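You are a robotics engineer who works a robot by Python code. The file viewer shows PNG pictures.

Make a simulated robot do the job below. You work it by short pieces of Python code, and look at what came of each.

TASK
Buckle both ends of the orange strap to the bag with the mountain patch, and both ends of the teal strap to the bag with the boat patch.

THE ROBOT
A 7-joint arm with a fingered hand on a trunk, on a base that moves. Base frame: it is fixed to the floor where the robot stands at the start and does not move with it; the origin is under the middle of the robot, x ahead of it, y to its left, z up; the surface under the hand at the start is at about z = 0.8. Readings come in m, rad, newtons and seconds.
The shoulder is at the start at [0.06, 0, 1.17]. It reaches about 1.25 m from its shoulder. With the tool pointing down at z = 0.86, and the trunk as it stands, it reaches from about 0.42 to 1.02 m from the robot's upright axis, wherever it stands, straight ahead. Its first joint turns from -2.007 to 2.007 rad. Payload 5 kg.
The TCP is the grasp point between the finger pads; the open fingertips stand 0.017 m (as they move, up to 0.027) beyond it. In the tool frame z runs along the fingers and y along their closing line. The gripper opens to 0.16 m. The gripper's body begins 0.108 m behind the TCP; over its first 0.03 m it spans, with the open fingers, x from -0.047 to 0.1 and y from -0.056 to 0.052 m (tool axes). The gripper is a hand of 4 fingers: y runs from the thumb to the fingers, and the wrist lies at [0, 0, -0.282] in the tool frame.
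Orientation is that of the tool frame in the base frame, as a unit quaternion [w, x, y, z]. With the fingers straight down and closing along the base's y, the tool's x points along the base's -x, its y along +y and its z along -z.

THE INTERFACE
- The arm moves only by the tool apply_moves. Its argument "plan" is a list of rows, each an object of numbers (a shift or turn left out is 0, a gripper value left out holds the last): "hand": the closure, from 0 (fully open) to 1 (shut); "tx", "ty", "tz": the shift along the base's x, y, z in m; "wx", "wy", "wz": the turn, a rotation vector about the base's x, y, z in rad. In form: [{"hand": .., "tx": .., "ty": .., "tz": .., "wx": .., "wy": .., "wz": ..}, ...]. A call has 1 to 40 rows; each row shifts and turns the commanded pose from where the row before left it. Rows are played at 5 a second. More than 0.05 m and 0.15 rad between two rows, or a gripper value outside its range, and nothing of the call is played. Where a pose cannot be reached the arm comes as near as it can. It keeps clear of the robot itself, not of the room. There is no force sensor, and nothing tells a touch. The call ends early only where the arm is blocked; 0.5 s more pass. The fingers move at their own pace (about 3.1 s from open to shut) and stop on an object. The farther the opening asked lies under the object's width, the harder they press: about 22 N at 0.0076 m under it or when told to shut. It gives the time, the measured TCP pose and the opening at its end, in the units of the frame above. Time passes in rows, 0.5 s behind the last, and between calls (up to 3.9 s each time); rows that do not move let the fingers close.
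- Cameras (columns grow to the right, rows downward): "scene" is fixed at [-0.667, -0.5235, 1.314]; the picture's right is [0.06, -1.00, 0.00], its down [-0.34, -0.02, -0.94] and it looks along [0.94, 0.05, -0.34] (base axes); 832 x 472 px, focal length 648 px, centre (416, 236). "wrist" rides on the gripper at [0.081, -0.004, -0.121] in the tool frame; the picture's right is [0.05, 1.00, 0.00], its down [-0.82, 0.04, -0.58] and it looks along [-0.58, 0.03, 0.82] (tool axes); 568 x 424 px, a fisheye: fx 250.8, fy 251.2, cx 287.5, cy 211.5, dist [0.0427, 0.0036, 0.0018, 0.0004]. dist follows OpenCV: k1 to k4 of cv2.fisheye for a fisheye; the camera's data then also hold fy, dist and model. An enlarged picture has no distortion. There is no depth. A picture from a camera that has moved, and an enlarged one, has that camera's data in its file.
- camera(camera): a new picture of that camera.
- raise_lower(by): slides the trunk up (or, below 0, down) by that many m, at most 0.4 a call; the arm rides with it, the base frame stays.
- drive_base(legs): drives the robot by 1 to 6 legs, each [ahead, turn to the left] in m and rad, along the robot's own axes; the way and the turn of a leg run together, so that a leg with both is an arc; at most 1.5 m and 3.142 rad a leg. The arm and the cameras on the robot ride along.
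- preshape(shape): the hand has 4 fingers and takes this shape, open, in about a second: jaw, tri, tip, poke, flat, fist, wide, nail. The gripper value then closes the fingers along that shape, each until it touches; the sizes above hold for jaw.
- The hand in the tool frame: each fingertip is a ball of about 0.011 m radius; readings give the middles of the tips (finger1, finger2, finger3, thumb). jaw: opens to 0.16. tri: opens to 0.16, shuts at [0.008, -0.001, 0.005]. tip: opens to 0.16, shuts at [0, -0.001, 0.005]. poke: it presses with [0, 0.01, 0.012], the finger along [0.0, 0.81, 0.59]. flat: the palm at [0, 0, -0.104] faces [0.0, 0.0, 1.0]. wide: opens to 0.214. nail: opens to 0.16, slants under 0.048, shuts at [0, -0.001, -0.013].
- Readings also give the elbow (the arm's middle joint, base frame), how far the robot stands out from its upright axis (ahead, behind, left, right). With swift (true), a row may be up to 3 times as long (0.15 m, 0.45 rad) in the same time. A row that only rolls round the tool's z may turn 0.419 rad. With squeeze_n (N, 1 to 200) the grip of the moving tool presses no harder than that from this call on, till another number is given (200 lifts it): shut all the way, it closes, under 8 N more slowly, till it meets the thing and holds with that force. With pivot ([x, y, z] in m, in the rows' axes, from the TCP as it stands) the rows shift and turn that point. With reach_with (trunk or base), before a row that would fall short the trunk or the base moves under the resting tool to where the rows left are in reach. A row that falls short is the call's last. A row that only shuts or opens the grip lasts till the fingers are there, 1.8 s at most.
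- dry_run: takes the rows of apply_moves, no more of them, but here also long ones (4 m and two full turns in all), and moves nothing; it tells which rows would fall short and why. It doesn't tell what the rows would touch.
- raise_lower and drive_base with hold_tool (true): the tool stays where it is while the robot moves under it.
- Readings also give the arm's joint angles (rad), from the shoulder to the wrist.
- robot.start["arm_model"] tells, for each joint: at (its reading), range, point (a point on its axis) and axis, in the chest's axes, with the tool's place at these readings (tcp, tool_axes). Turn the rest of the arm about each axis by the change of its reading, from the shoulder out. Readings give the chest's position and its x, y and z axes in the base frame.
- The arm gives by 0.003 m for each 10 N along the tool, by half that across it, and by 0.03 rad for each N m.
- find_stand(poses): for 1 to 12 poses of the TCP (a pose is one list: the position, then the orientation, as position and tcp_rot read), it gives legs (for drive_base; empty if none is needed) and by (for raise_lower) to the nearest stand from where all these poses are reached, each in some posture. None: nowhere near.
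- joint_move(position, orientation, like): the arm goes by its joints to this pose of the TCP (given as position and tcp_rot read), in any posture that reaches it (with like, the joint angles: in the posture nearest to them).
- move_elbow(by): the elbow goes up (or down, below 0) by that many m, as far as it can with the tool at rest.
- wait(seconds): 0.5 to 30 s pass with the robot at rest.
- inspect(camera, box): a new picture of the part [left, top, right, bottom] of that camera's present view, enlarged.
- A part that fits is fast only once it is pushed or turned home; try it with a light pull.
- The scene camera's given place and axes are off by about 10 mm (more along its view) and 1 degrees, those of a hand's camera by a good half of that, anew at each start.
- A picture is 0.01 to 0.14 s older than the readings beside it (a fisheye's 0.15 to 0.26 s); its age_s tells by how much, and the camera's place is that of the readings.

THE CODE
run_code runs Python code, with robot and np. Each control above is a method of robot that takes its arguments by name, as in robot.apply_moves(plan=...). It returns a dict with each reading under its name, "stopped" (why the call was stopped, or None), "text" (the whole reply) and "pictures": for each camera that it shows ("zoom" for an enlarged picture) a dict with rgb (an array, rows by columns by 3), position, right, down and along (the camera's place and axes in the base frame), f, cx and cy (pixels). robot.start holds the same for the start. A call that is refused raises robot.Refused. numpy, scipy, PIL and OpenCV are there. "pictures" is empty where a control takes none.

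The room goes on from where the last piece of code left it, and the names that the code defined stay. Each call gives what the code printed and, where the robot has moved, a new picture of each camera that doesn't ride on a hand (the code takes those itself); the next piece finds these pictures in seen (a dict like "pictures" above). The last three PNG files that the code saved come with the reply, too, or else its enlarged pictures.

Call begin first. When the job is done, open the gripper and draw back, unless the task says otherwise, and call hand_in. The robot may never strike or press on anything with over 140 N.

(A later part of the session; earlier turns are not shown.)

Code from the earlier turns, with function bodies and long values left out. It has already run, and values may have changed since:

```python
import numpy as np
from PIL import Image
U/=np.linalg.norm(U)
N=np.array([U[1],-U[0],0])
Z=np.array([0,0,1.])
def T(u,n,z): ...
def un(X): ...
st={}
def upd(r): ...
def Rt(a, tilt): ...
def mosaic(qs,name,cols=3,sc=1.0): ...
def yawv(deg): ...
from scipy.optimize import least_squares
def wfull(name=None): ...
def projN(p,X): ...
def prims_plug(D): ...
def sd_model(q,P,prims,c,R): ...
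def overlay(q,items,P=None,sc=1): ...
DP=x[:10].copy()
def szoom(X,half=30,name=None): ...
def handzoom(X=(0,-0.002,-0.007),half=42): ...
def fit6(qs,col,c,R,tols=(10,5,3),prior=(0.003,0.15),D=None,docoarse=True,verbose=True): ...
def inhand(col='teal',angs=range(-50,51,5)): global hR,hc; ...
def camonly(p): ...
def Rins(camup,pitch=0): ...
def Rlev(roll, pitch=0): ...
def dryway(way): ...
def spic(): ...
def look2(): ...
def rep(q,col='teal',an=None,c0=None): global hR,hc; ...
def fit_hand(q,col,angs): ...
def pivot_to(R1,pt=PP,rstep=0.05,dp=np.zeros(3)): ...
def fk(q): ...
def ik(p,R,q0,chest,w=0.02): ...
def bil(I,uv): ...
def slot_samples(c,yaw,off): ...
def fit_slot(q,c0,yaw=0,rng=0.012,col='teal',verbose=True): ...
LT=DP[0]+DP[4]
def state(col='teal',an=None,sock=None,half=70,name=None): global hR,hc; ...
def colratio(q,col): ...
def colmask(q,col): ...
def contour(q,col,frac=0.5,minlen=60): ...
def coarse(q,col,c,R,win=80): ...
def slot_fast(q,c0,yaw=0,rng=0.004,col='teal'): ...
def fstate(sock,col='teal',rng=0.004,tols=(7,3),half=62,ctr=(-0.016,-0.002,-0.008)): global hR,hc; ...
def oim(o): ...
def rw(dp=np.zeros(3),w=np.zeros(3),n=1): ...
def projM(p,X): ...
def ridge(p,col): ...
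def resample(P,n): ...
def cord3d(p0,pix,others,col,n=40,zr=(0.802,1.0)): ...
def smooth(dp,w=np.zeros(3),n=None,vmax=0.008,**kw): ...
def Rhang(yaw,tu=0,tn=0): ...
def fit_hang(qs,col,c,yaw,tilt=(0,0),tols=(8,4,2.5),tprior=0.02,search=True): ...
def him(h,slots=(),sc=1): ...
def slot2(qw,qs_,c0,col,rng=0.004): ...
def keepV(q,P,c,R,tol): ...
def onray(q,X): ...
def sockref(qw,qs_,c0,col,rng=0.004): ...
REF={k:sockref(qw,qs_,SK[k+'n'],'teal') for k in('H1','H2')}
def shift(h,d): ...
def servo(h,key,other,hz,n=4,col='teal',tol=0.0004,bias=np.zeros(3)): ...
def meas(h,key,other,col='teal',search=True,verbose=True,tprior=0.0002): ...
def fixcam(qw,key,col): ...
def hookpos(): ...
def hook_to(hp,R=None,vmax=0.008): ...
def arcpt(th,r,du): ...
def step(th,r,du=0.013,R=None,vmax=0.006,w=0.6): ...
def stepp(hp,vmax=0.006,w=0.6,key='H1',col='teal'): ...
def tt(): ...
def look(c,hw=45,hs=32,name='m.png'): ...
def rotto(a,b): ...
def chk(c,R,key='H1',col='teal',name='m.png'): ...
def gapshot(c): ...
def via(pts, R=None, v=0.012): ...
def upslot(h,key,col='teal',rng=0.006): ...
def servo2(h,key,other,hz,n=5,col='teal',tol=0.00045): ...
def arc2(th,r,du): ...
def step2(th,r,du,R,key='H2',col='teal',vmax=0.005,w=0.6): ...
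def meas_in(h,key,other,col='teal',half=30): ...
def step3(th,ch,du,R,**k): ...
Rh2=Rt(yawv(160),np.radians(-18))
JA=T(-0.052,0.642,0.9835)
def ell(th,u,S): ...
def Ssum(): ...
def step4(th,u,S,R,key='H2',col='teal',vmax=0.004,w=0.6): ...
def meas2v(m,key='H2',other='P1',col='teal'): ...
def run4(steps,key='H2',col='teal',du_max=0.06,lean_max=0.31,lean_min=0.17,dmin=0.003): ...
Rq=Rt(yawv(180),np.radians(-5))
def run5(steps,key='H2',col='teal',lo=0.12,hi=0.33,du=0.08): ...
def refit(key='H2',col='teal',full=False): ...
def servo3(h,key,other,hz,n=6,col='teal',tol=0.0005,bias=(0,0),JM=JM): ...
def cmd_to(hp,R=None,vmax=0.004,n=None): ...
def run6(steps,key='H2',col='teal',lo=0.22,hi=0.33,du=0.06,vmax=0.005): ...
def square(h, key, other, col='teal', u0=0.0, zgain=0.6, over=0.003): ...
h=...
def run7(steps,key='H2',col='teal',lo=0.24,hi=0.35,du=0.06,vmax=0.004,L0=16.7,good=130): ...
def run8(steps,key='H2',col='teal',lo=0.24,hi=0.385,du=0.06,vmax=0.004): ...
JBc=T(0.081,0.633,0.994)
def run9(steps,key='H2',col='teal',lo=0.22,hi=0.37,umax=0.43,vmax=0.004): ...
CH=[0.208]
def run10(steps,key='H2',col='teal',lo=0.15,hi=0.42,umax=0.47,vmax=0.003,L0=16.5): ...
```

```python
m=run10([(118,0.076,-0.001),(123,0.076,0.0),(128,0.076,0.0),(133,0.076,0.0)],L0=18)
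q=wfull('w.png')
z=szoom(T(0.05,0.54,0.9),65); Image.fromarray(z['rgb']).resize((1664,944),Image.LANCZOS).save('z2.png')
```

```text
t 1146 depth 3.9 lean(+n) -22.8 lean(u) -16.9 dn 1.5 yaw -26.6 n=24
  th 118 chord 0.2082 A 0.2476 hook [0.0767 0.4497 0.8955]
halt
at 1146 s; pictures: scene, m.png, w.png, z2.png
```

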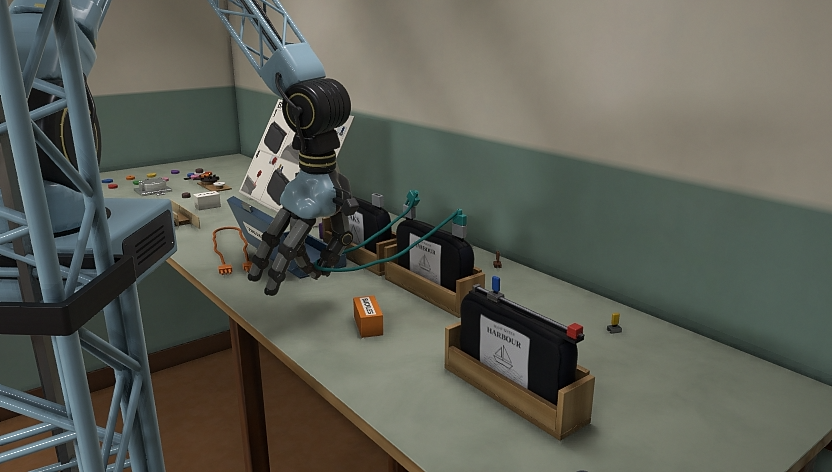

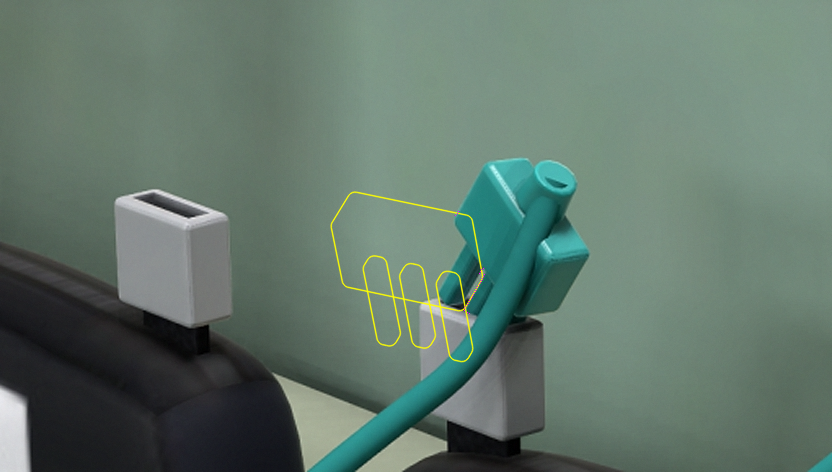

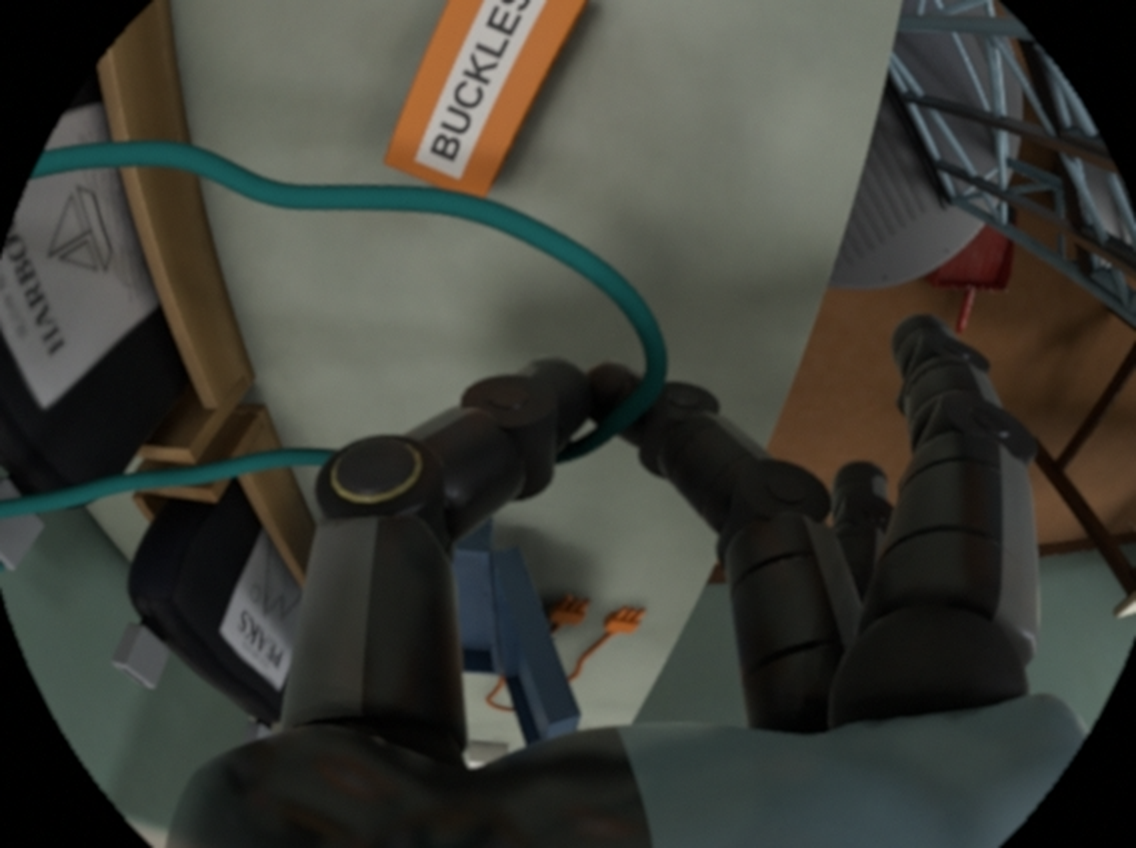

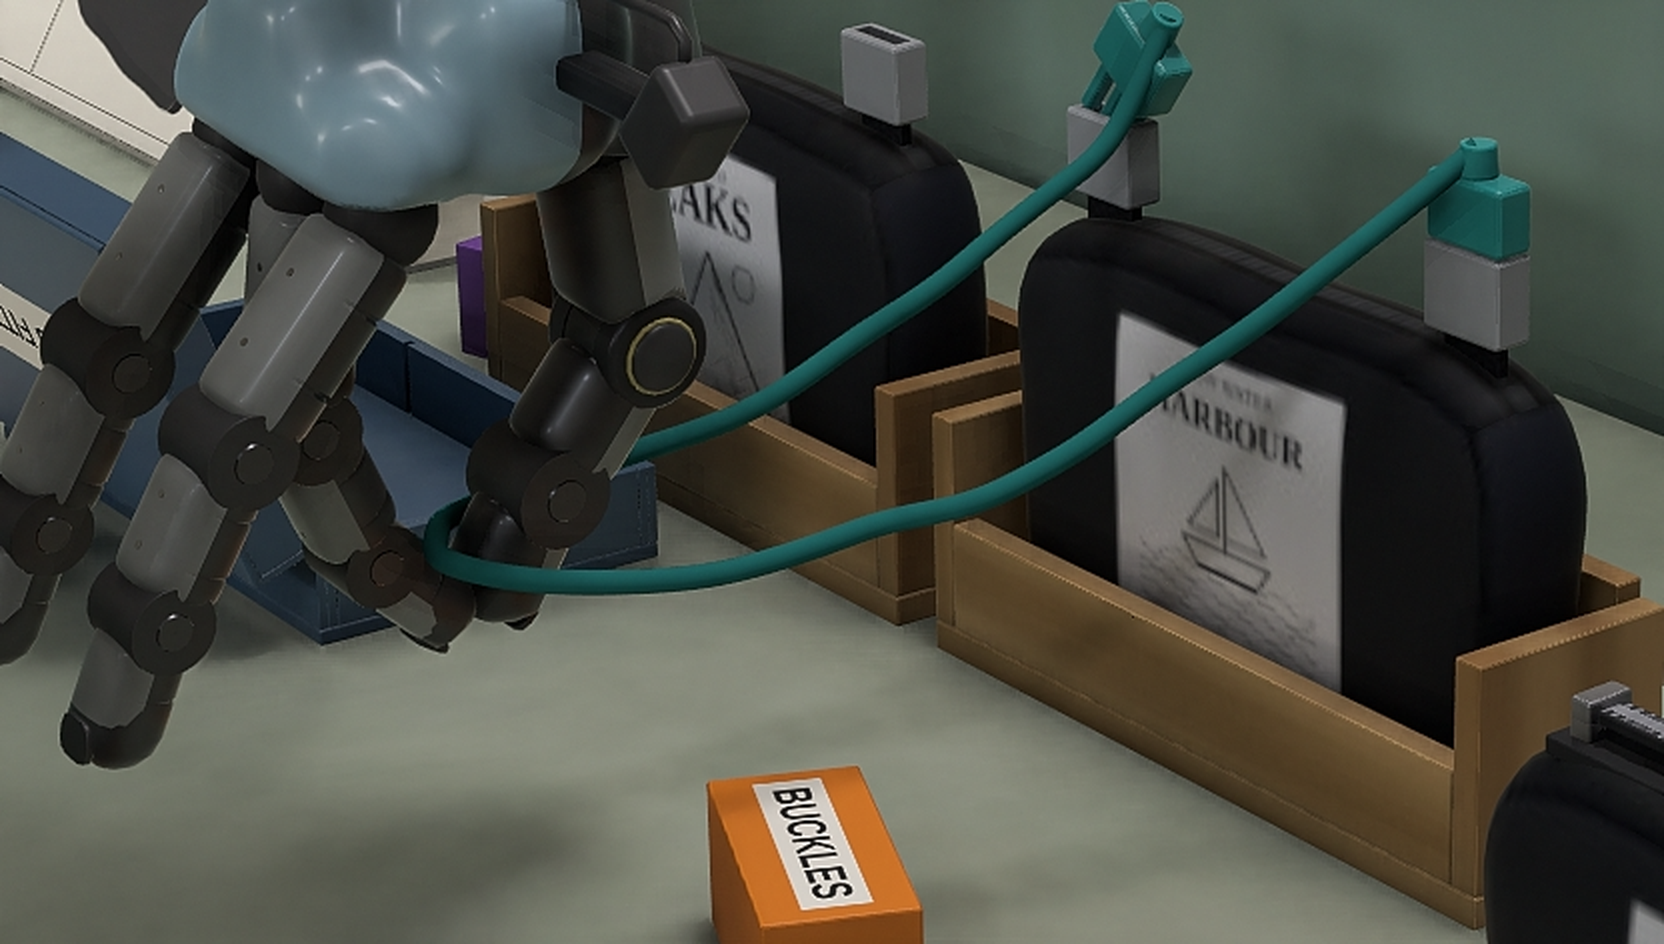

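```python
def refit2(key='H2',col='teal',starts=None,half=24):
    qs_=szoom(REF[key]+Z*0.02,half); P=contour(qs_,col,minlen=30); pr=prims_plug(DP)
    def pose(x):
        R=Rhang(x[4],x[1],x[2]); return REF[key]+N*x[3]+U*x[5]-Z*x[0]-R[:,0]*LT,R
    res=[]; x0=XG[0]
    for x in (starts or [x0,x0+np.array([0,0.15,0,0,0,0]),x0-np.array([0,0.15,0,0,0,0]),x0-np.array([0,0.1,0,0.007,0,0]),x0-np.array([0,0.2,0,0.013,0,0])]):
        for tol in(14,6,3):
            K=keepV(qs_,P,*pose(x),tol); K=K[K[:,1]<projN(qs_,REF[key]+Z*0.001)[0][0,1]]
            if len(K)<20: break
            so=least_squares(lambda x: np.r_[sd_model(qs_,K,pr,*pose(x)),x[2]/0.6,x[3]/0.006,x[4]/2,(x[0]-0.003)/0.002,(x[5]-0.003)/0.001],x,x_scale=[1e-3,.02,.02,1e-3,1,1e-3],loss='cauchy',max_nfev=12); x=so.x
        res.append((np.sum(np.abs(sd_model(qs_,P,pr,*pose(x)))<1.2),x,K))
    sc,x,K=max(res,key=lambda t:t[0]); c,R=pose(x)
    if sc>80: XG[0]=x
    print('t %.0f depth %.1f lean(+n) %.1f lean(u) %.1f dn %.1f du %.1f yaw %.1f n=%d'%(st['r']['time'],x[0]*1000,np.degrees(x[1]),np.degrees(-x[2]),x[3]*1000,x[5]*1000,x[4],sc))
    return dict(c=c,R=R,x=x,sc=sc,J=c-R[:,0]*(DP[0]+0.008),im=overlay(qs_,[(pr,c,R)],K))
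REF['H2']=T(0.0927,0.659,0.9588)
XG=[np.array([0.002,0.1,0.65,0,0,0.003])]
m=refit2(); ims=[m['im']]; print(un(m['J']),np.linalg.norm(hookpos()-m['J']))
Jn=m['J'].copy(); ch=np.linalg.norm(hookpos()-Jn)
for zz_ in (0.875,0.856):
    du=0.076-un(Jn)[0]; dn=np.sqrt((ch+0.002)**2-du**2-(Jn[2]-zz_)**2)
    cmd_to(T(0.076,un(Jn)[1]-dn,zz_),Rq,vmax=0.003); upd(robot.wait(seconds=0.5))
    m=refit2(); ims.append(m['im']); print(un(hookpos()),un(m['J']))
    if m['sc']<80 or m['x'][2]>0.8: break
mosaic(ims,'m.png',2)
```

```text
t 1146 depth 2.8 lean(+n) 4.2 lean(u) -34.0 dn -1.3 du 0.2 yaw 0.2 n=189
[0.0688 0.6606 0.9916] 0.2319859861290269
t 1150 depth 0.7 lean(+n) 3.2 lean(u) -37.7 dn -6.1 du -4.7 yaw -2.3 n=165
[0.0763 0.4585 0.8746] [0.0617 0.6551 0.9922]
t 1153 depth -2.3 lean(+n) 2.9 lean(u) -49.3 dn -7.4 du -4.6 yaw -1.6 n=168
[0.0767 0.4715 0.8568] [0.0555 0.6535 0.9892]
at 1153 s; pictures: scene, m.png
```

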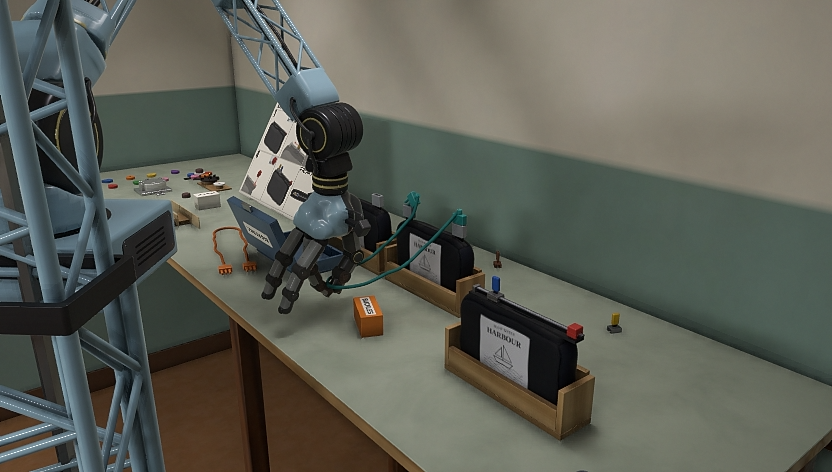

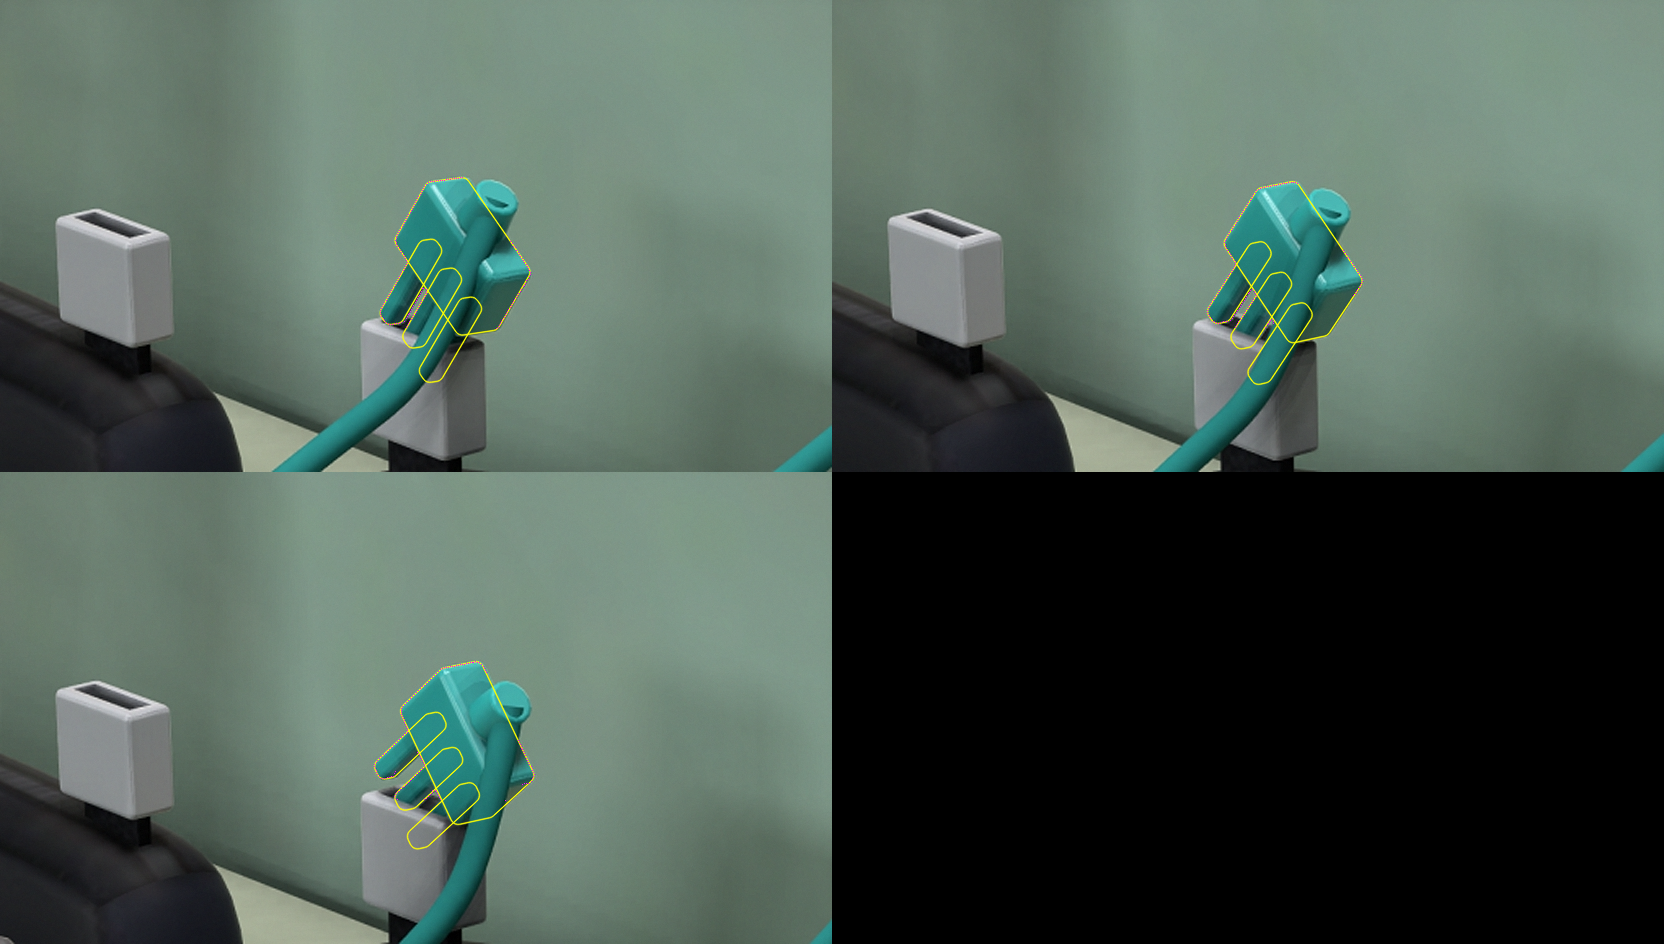

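```python
JA=T(-0.050,0.658,0.984); JB=T(0.065,0.656,0.99)
def arcB(th,u,ch):
    du=u-un(JB)[0]; r=np.sqrt(ch*ch-du*du); a=np.radians(th); return JB+U*du-N*r*np.sin(a)+Z*r*np.cos(a)
via([arcB(110,0.074,0.229),arcB(95,0.07,0.229),arcB(80,0.066,0.230),arcB(65,0.062,0.233),arcB(50,0.058,0.238)],Rq,v=0.01); upd(robot.wait(seconds=0.5))
a=szoom(REF['H2']+Z*0.02,30)['rgb']
via([arcB(35,0.055,0.243),arcB(20,0.052,0.247),arcB(8,0.05,0.250),arcB(0,0.048,0.252)],Rh2,v=0.008); upd(robot.wait(seconds=1))
b=szoom(REF['H2']+Z*0.02,30)['rgb']
mosaic([a,b],'m.png',2); print(un(hookpos()))
```

```text
[0.0456 0.658  1.2428]
at 1175 s; pictures: scene, m.png
```

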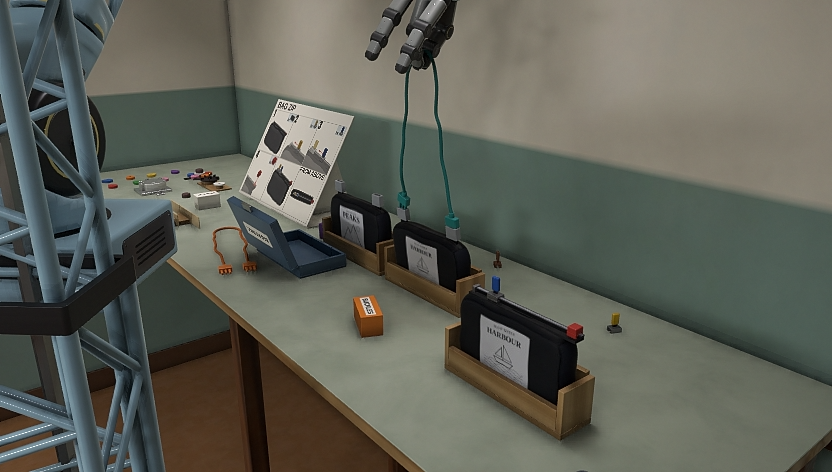

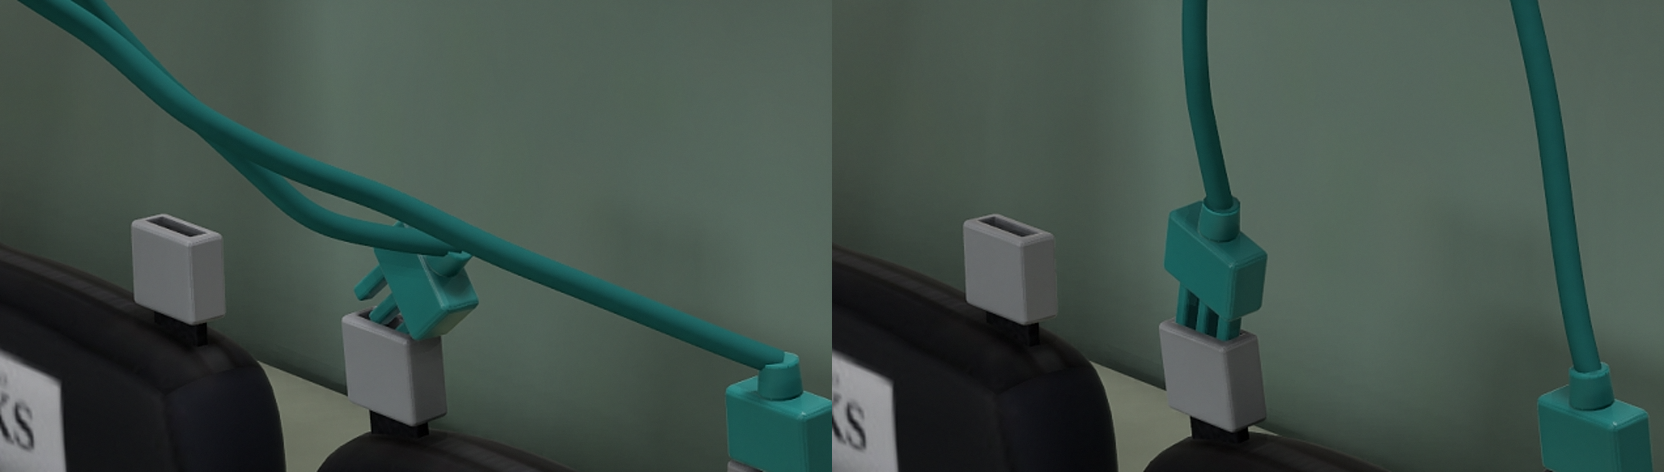

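```python
smooth(Z*0.004+U*0.002,vmax=0.0015); upd(robot.wait(seconds=0.5))
smooth(Z*0.006,vmax=0.0015); upd(robot.wait(seconds=1.5))
REF['H2']=T(0.0927,0.648,0.958)
h['c']=T(0.093,0.648,0.99); h['yaw']=0
h=meas(h,'H2','P1'); ims=him(h,[REF['H2']]); print(un(hookpos()))
if h['d'][2]>0.001:
    via([T(0.043,0.69,1.248),T(0.02,0.722,1.238),T(0.005,0.725,1.21)],Rh2,v=0.006); upd(robot.wait(seconds=2))
    q=wfull('w.png'); z=szoom(T(0.04,0.69,0.95),50); ims.append(z['rgb'])
mosaic(ims,'m.png',2)
```

```text
t 1182 tip-H2 [0.5 4.8 2.3] yaw -8.2 tilt [-0. -0.] mad 0.35 camfix [-1.1  0.3  0. ] (0.75)
[0.0495 0.6574 1.2528]
at 1193 s; pictures: scene, w.png, m.png
```

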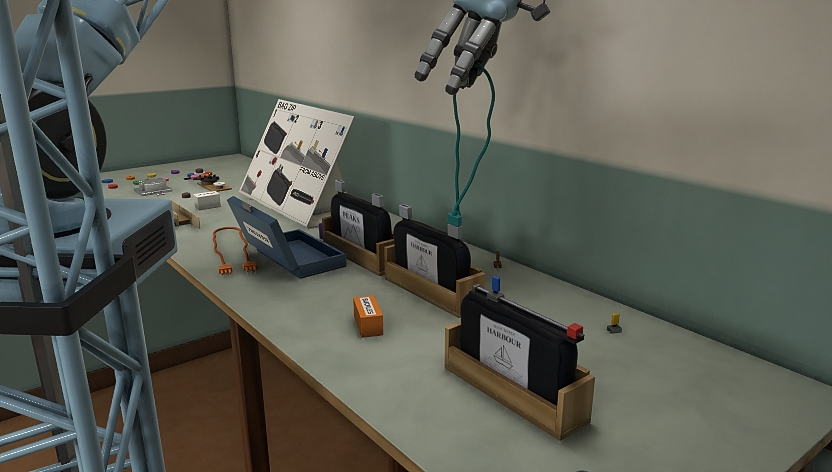

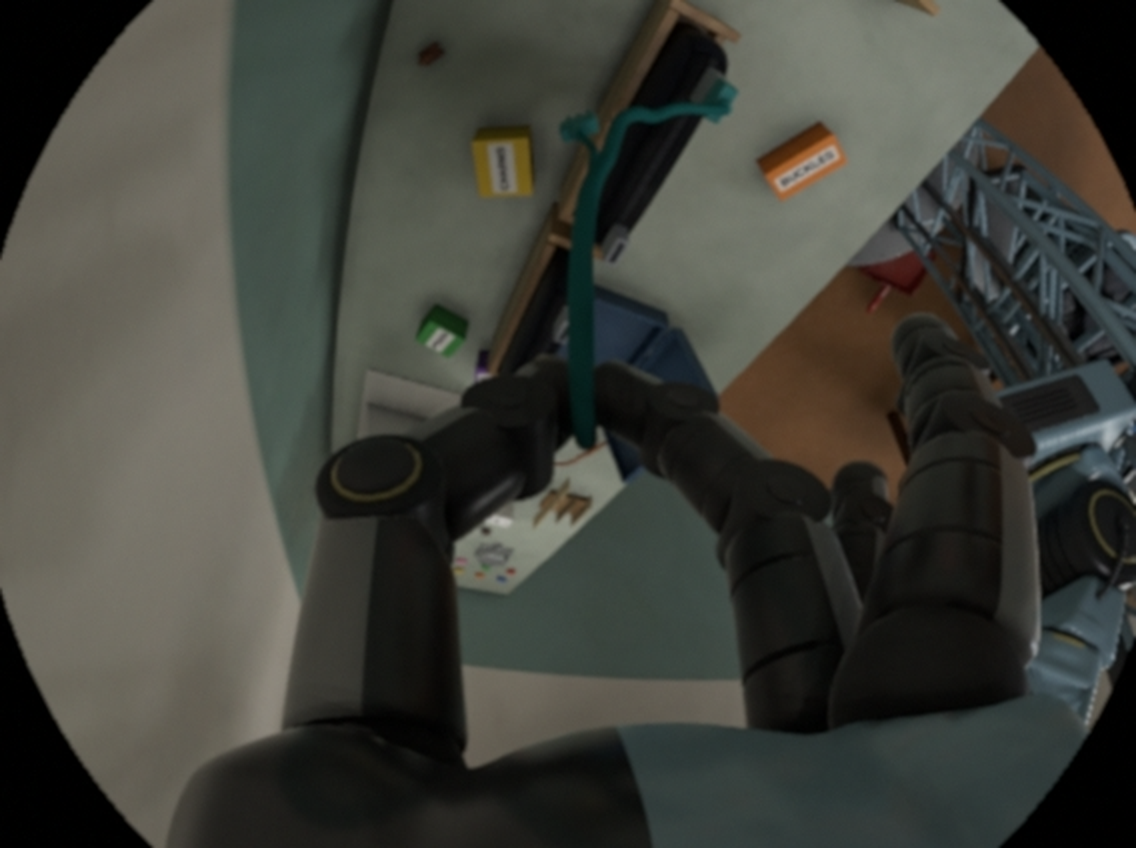

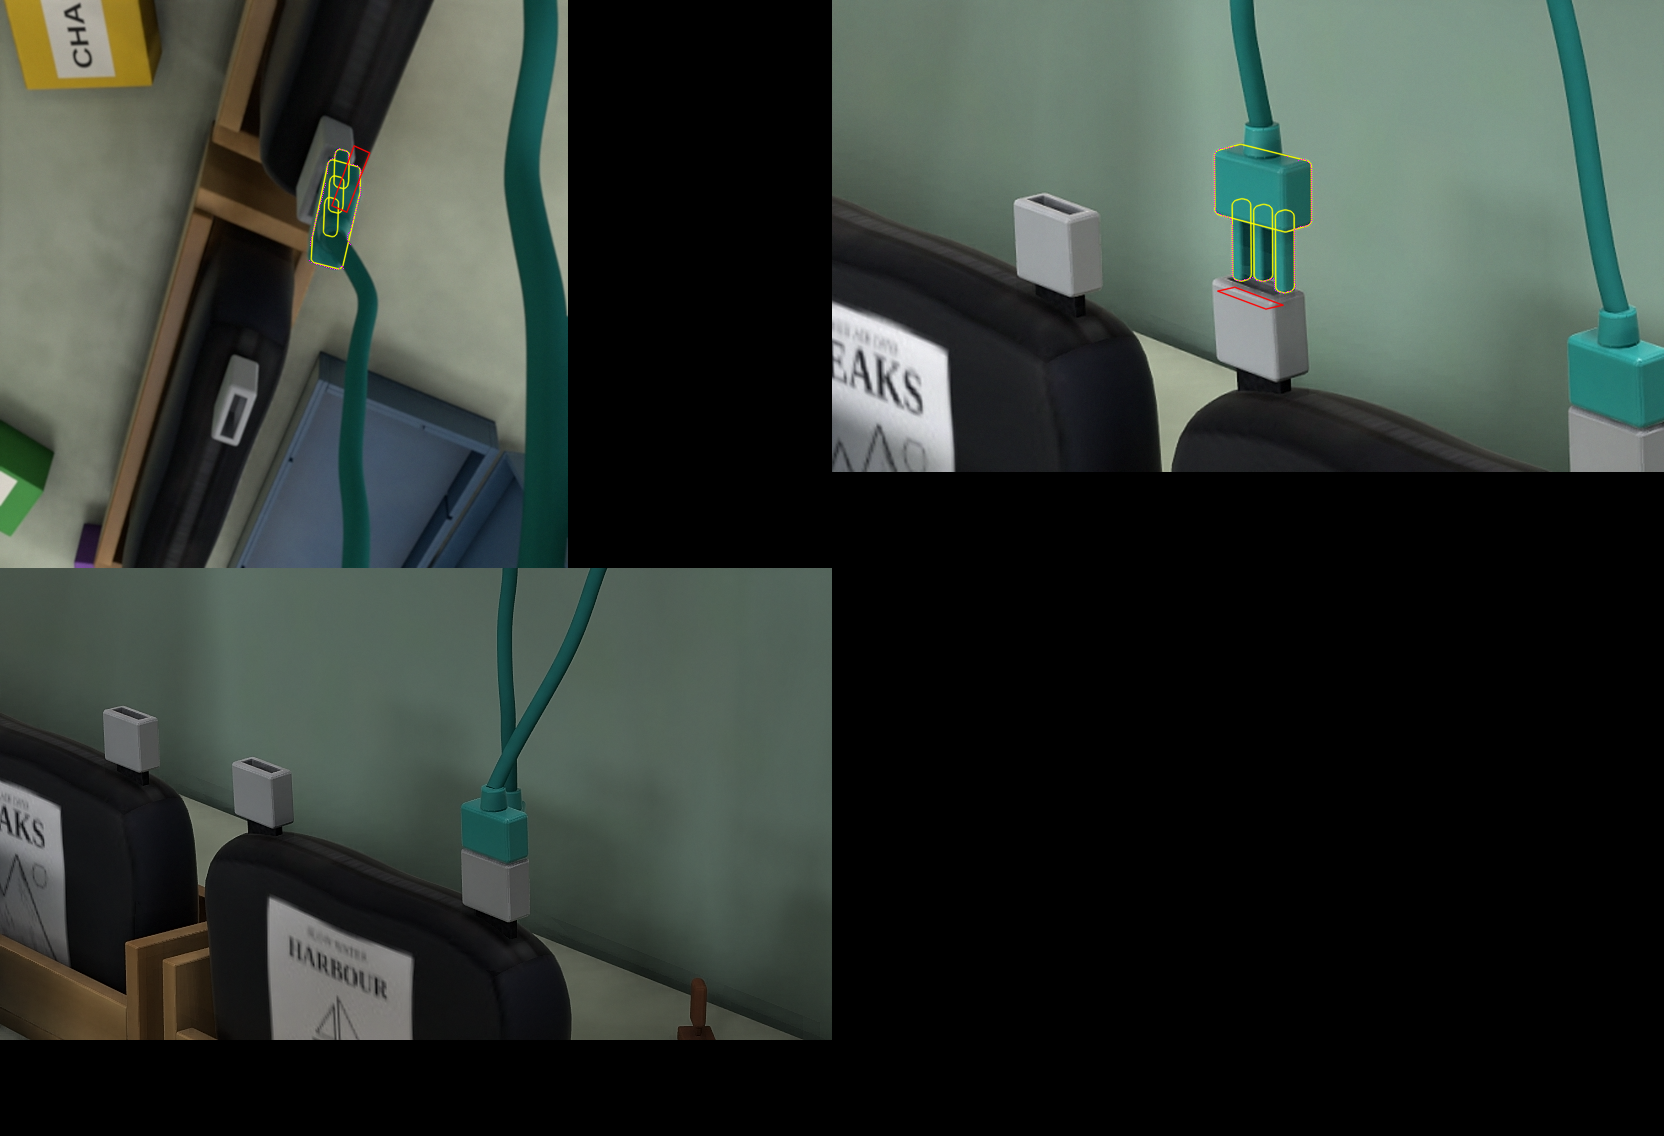

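```python
via([T(0.03,0.715,1.17),T(0.042,0.70,1.13)],Rt(yawv(170),np.radians(-12)),v=0.006); upd(robot.wait(seconds=1.5))
q=wfull('w.png'); z=szoom(T(0.03,0.68,1.0),90); Image.fromarray(z['rgb']).resize((1664,944),Image.LANCZOS).save('z2.png')
```

```text
at 1200 s; pictures: scene, w.png, z2.png
```

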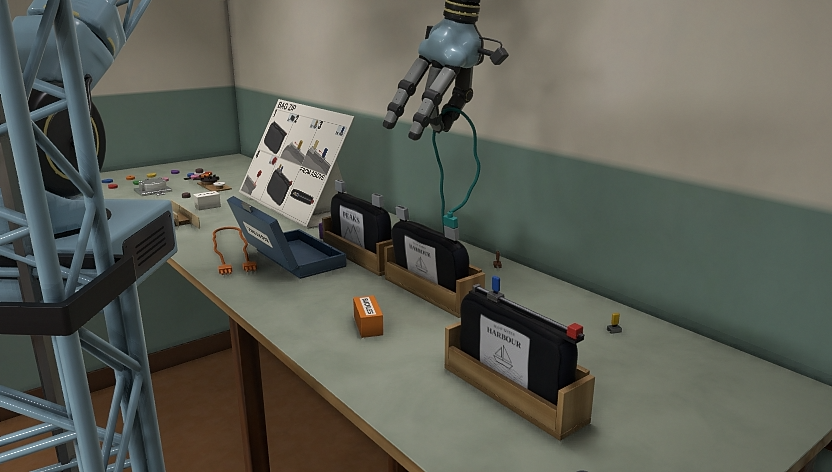

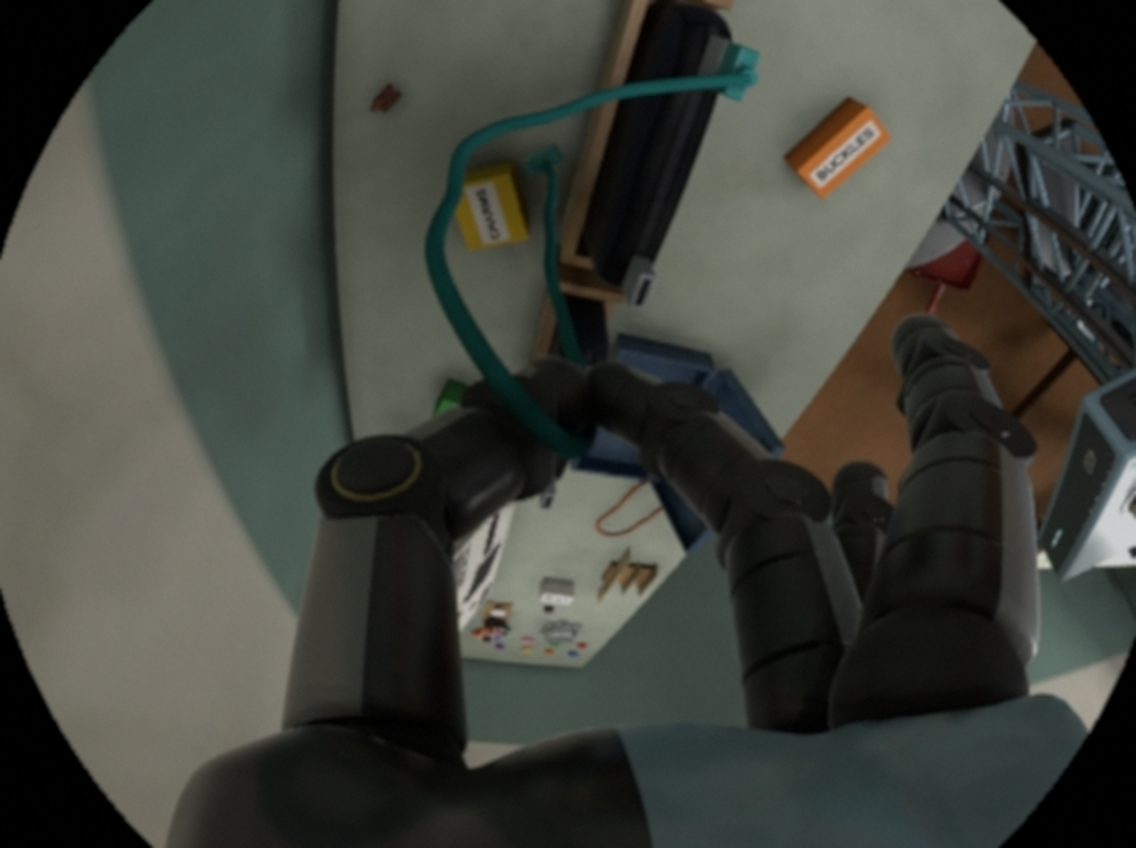

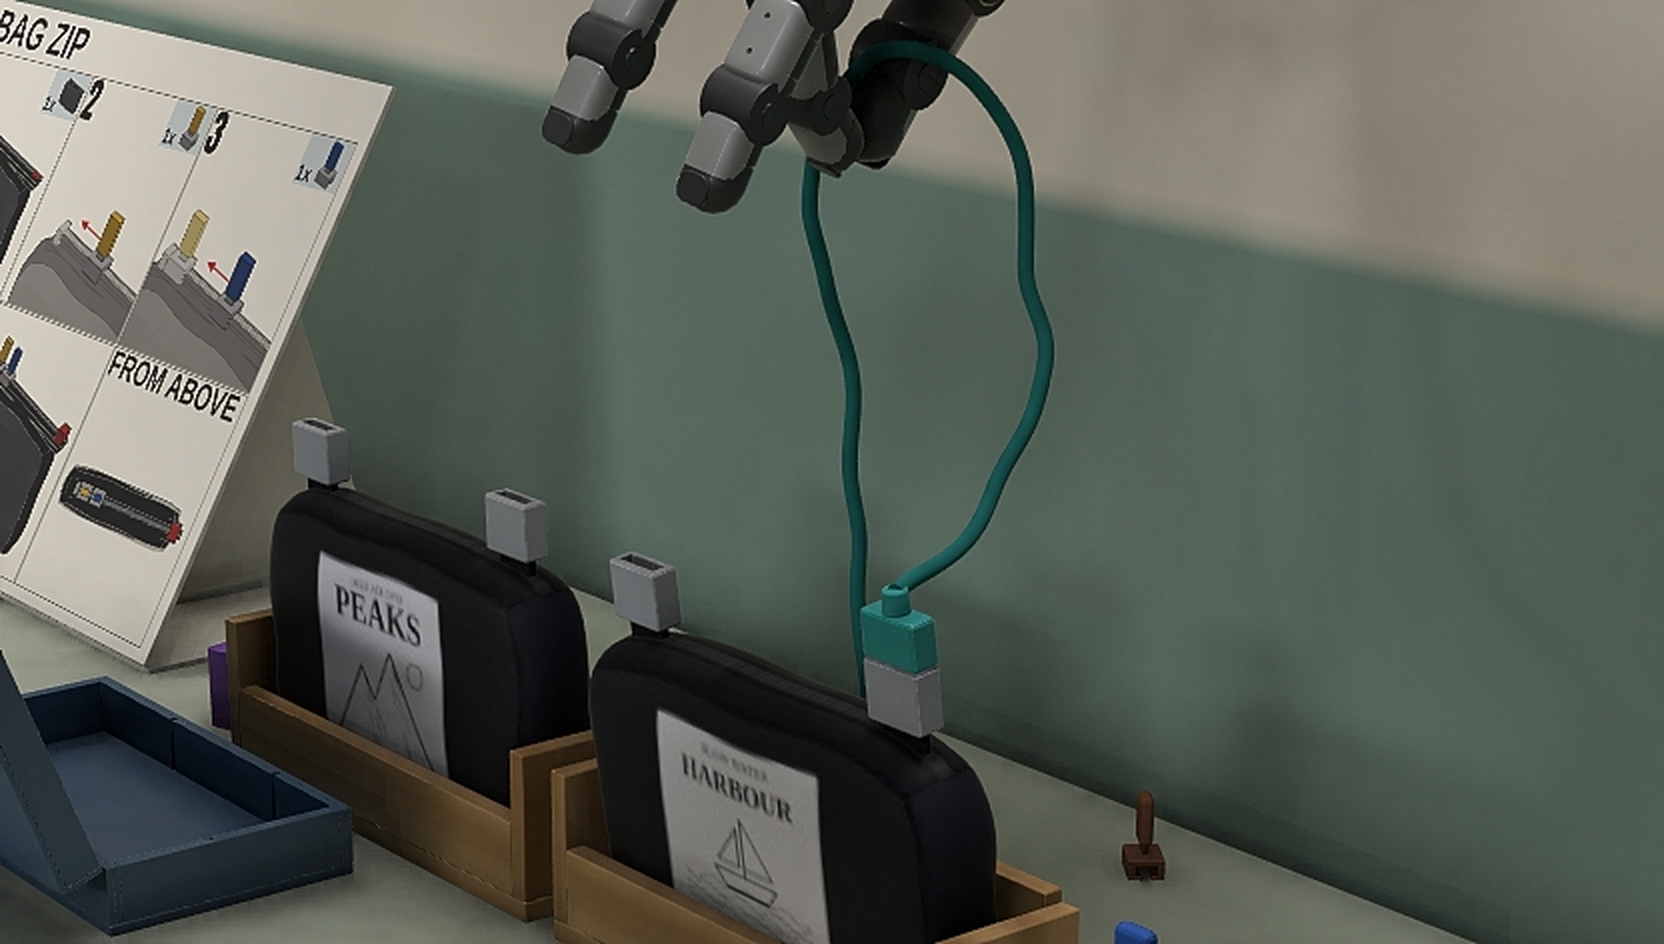

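```python
Cp=T(0.045,0.652,0.932)
def arcC(th,u,r): a=np.radians(th); return Cp+U*(u-0.045)-N*r*np.sin(a)+Z*r*np.cos(a)
via([arcC(-5,0.046,0.184),arcC(10,0.05,0.183),arcC(25,0.054,0.182),arcC(40,0.058,0.18)],Rq,v=0.007); upd(robot.wait(seconds=1))
q=wfull('w.png'); z=szoom(T(0.03,0.63,0.97),80); Image.fromarray(z['rgb']).resize((1664,944),Image.LANCZOS).save('z2.png')
```

```text
at 1211 s; pictures: scene, w.png, z2.png
```

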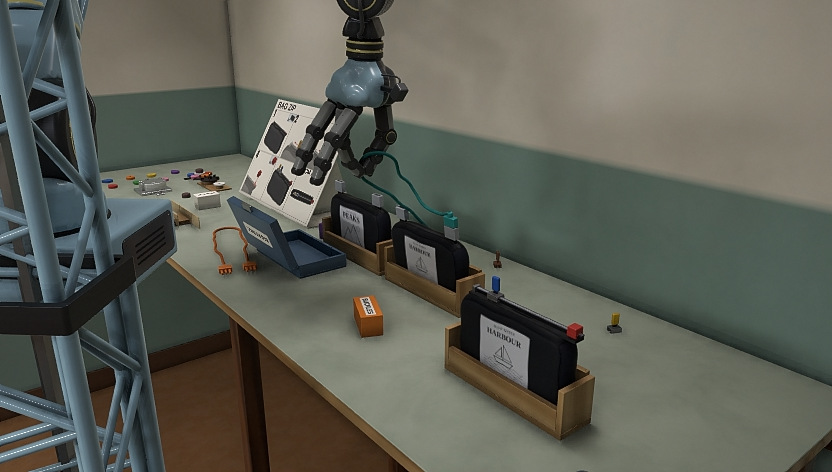

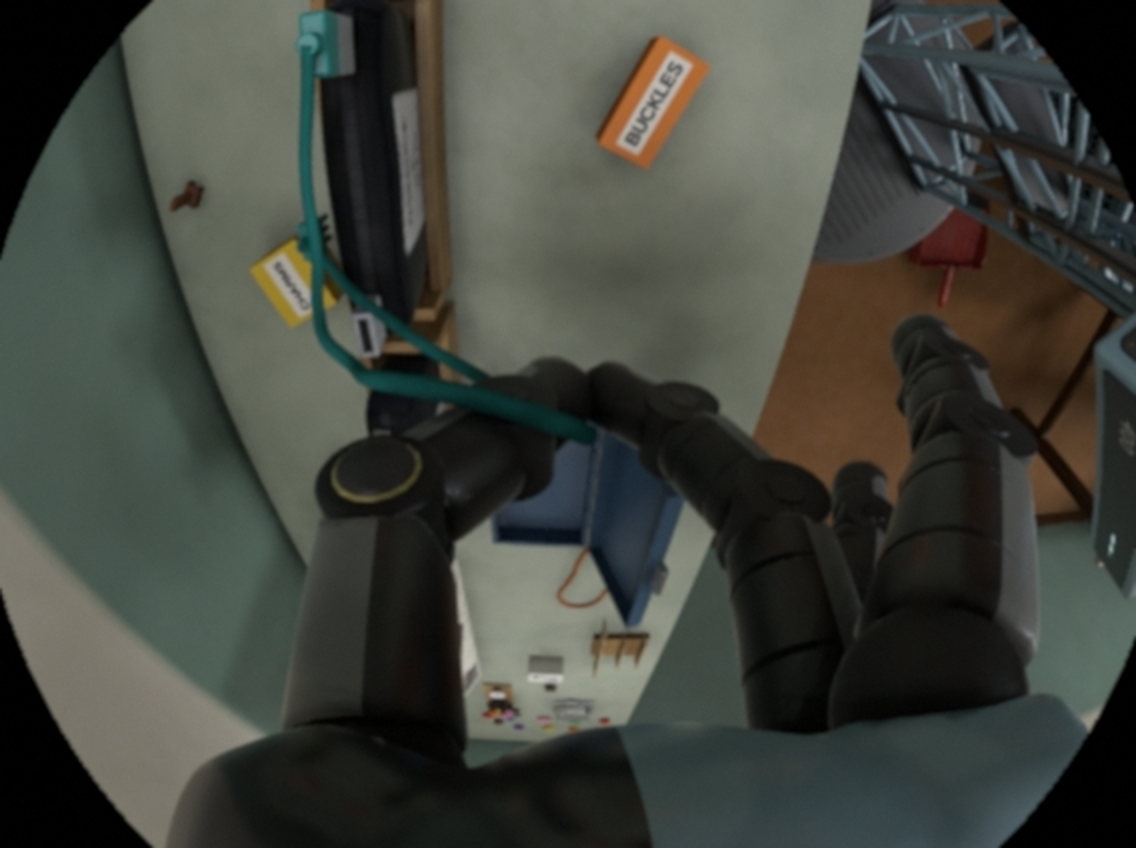

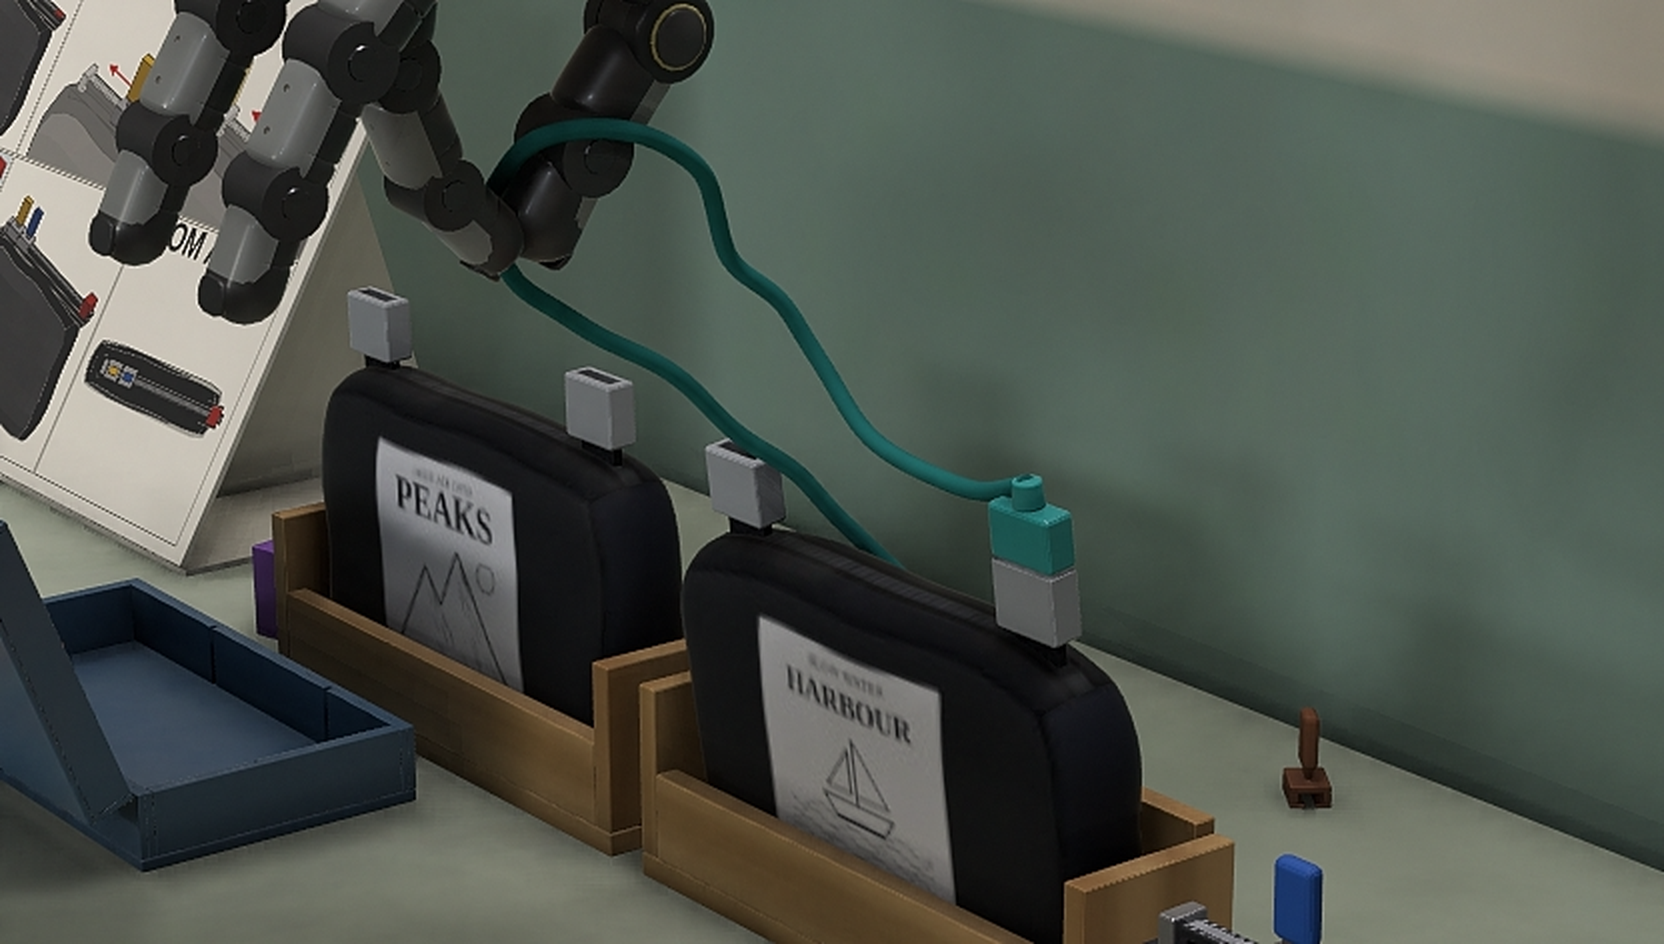

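```python
via([arcC(55,0.048,0.18),arcC(70,0.042,0.18),arcC(88,0.042,0.18)],Rq,v=0.007); upd(robot.wait(seconds=1))
q=wfull('w.png'); z=szoom(T(0.03,0.60,0.95),80); Image.fromarray(z['rgb']).resize((1664,944),Image.LANCZOS).save('z2.png')
```

```text
at 1221 s; pictures: scene, w.png, z2.png
```

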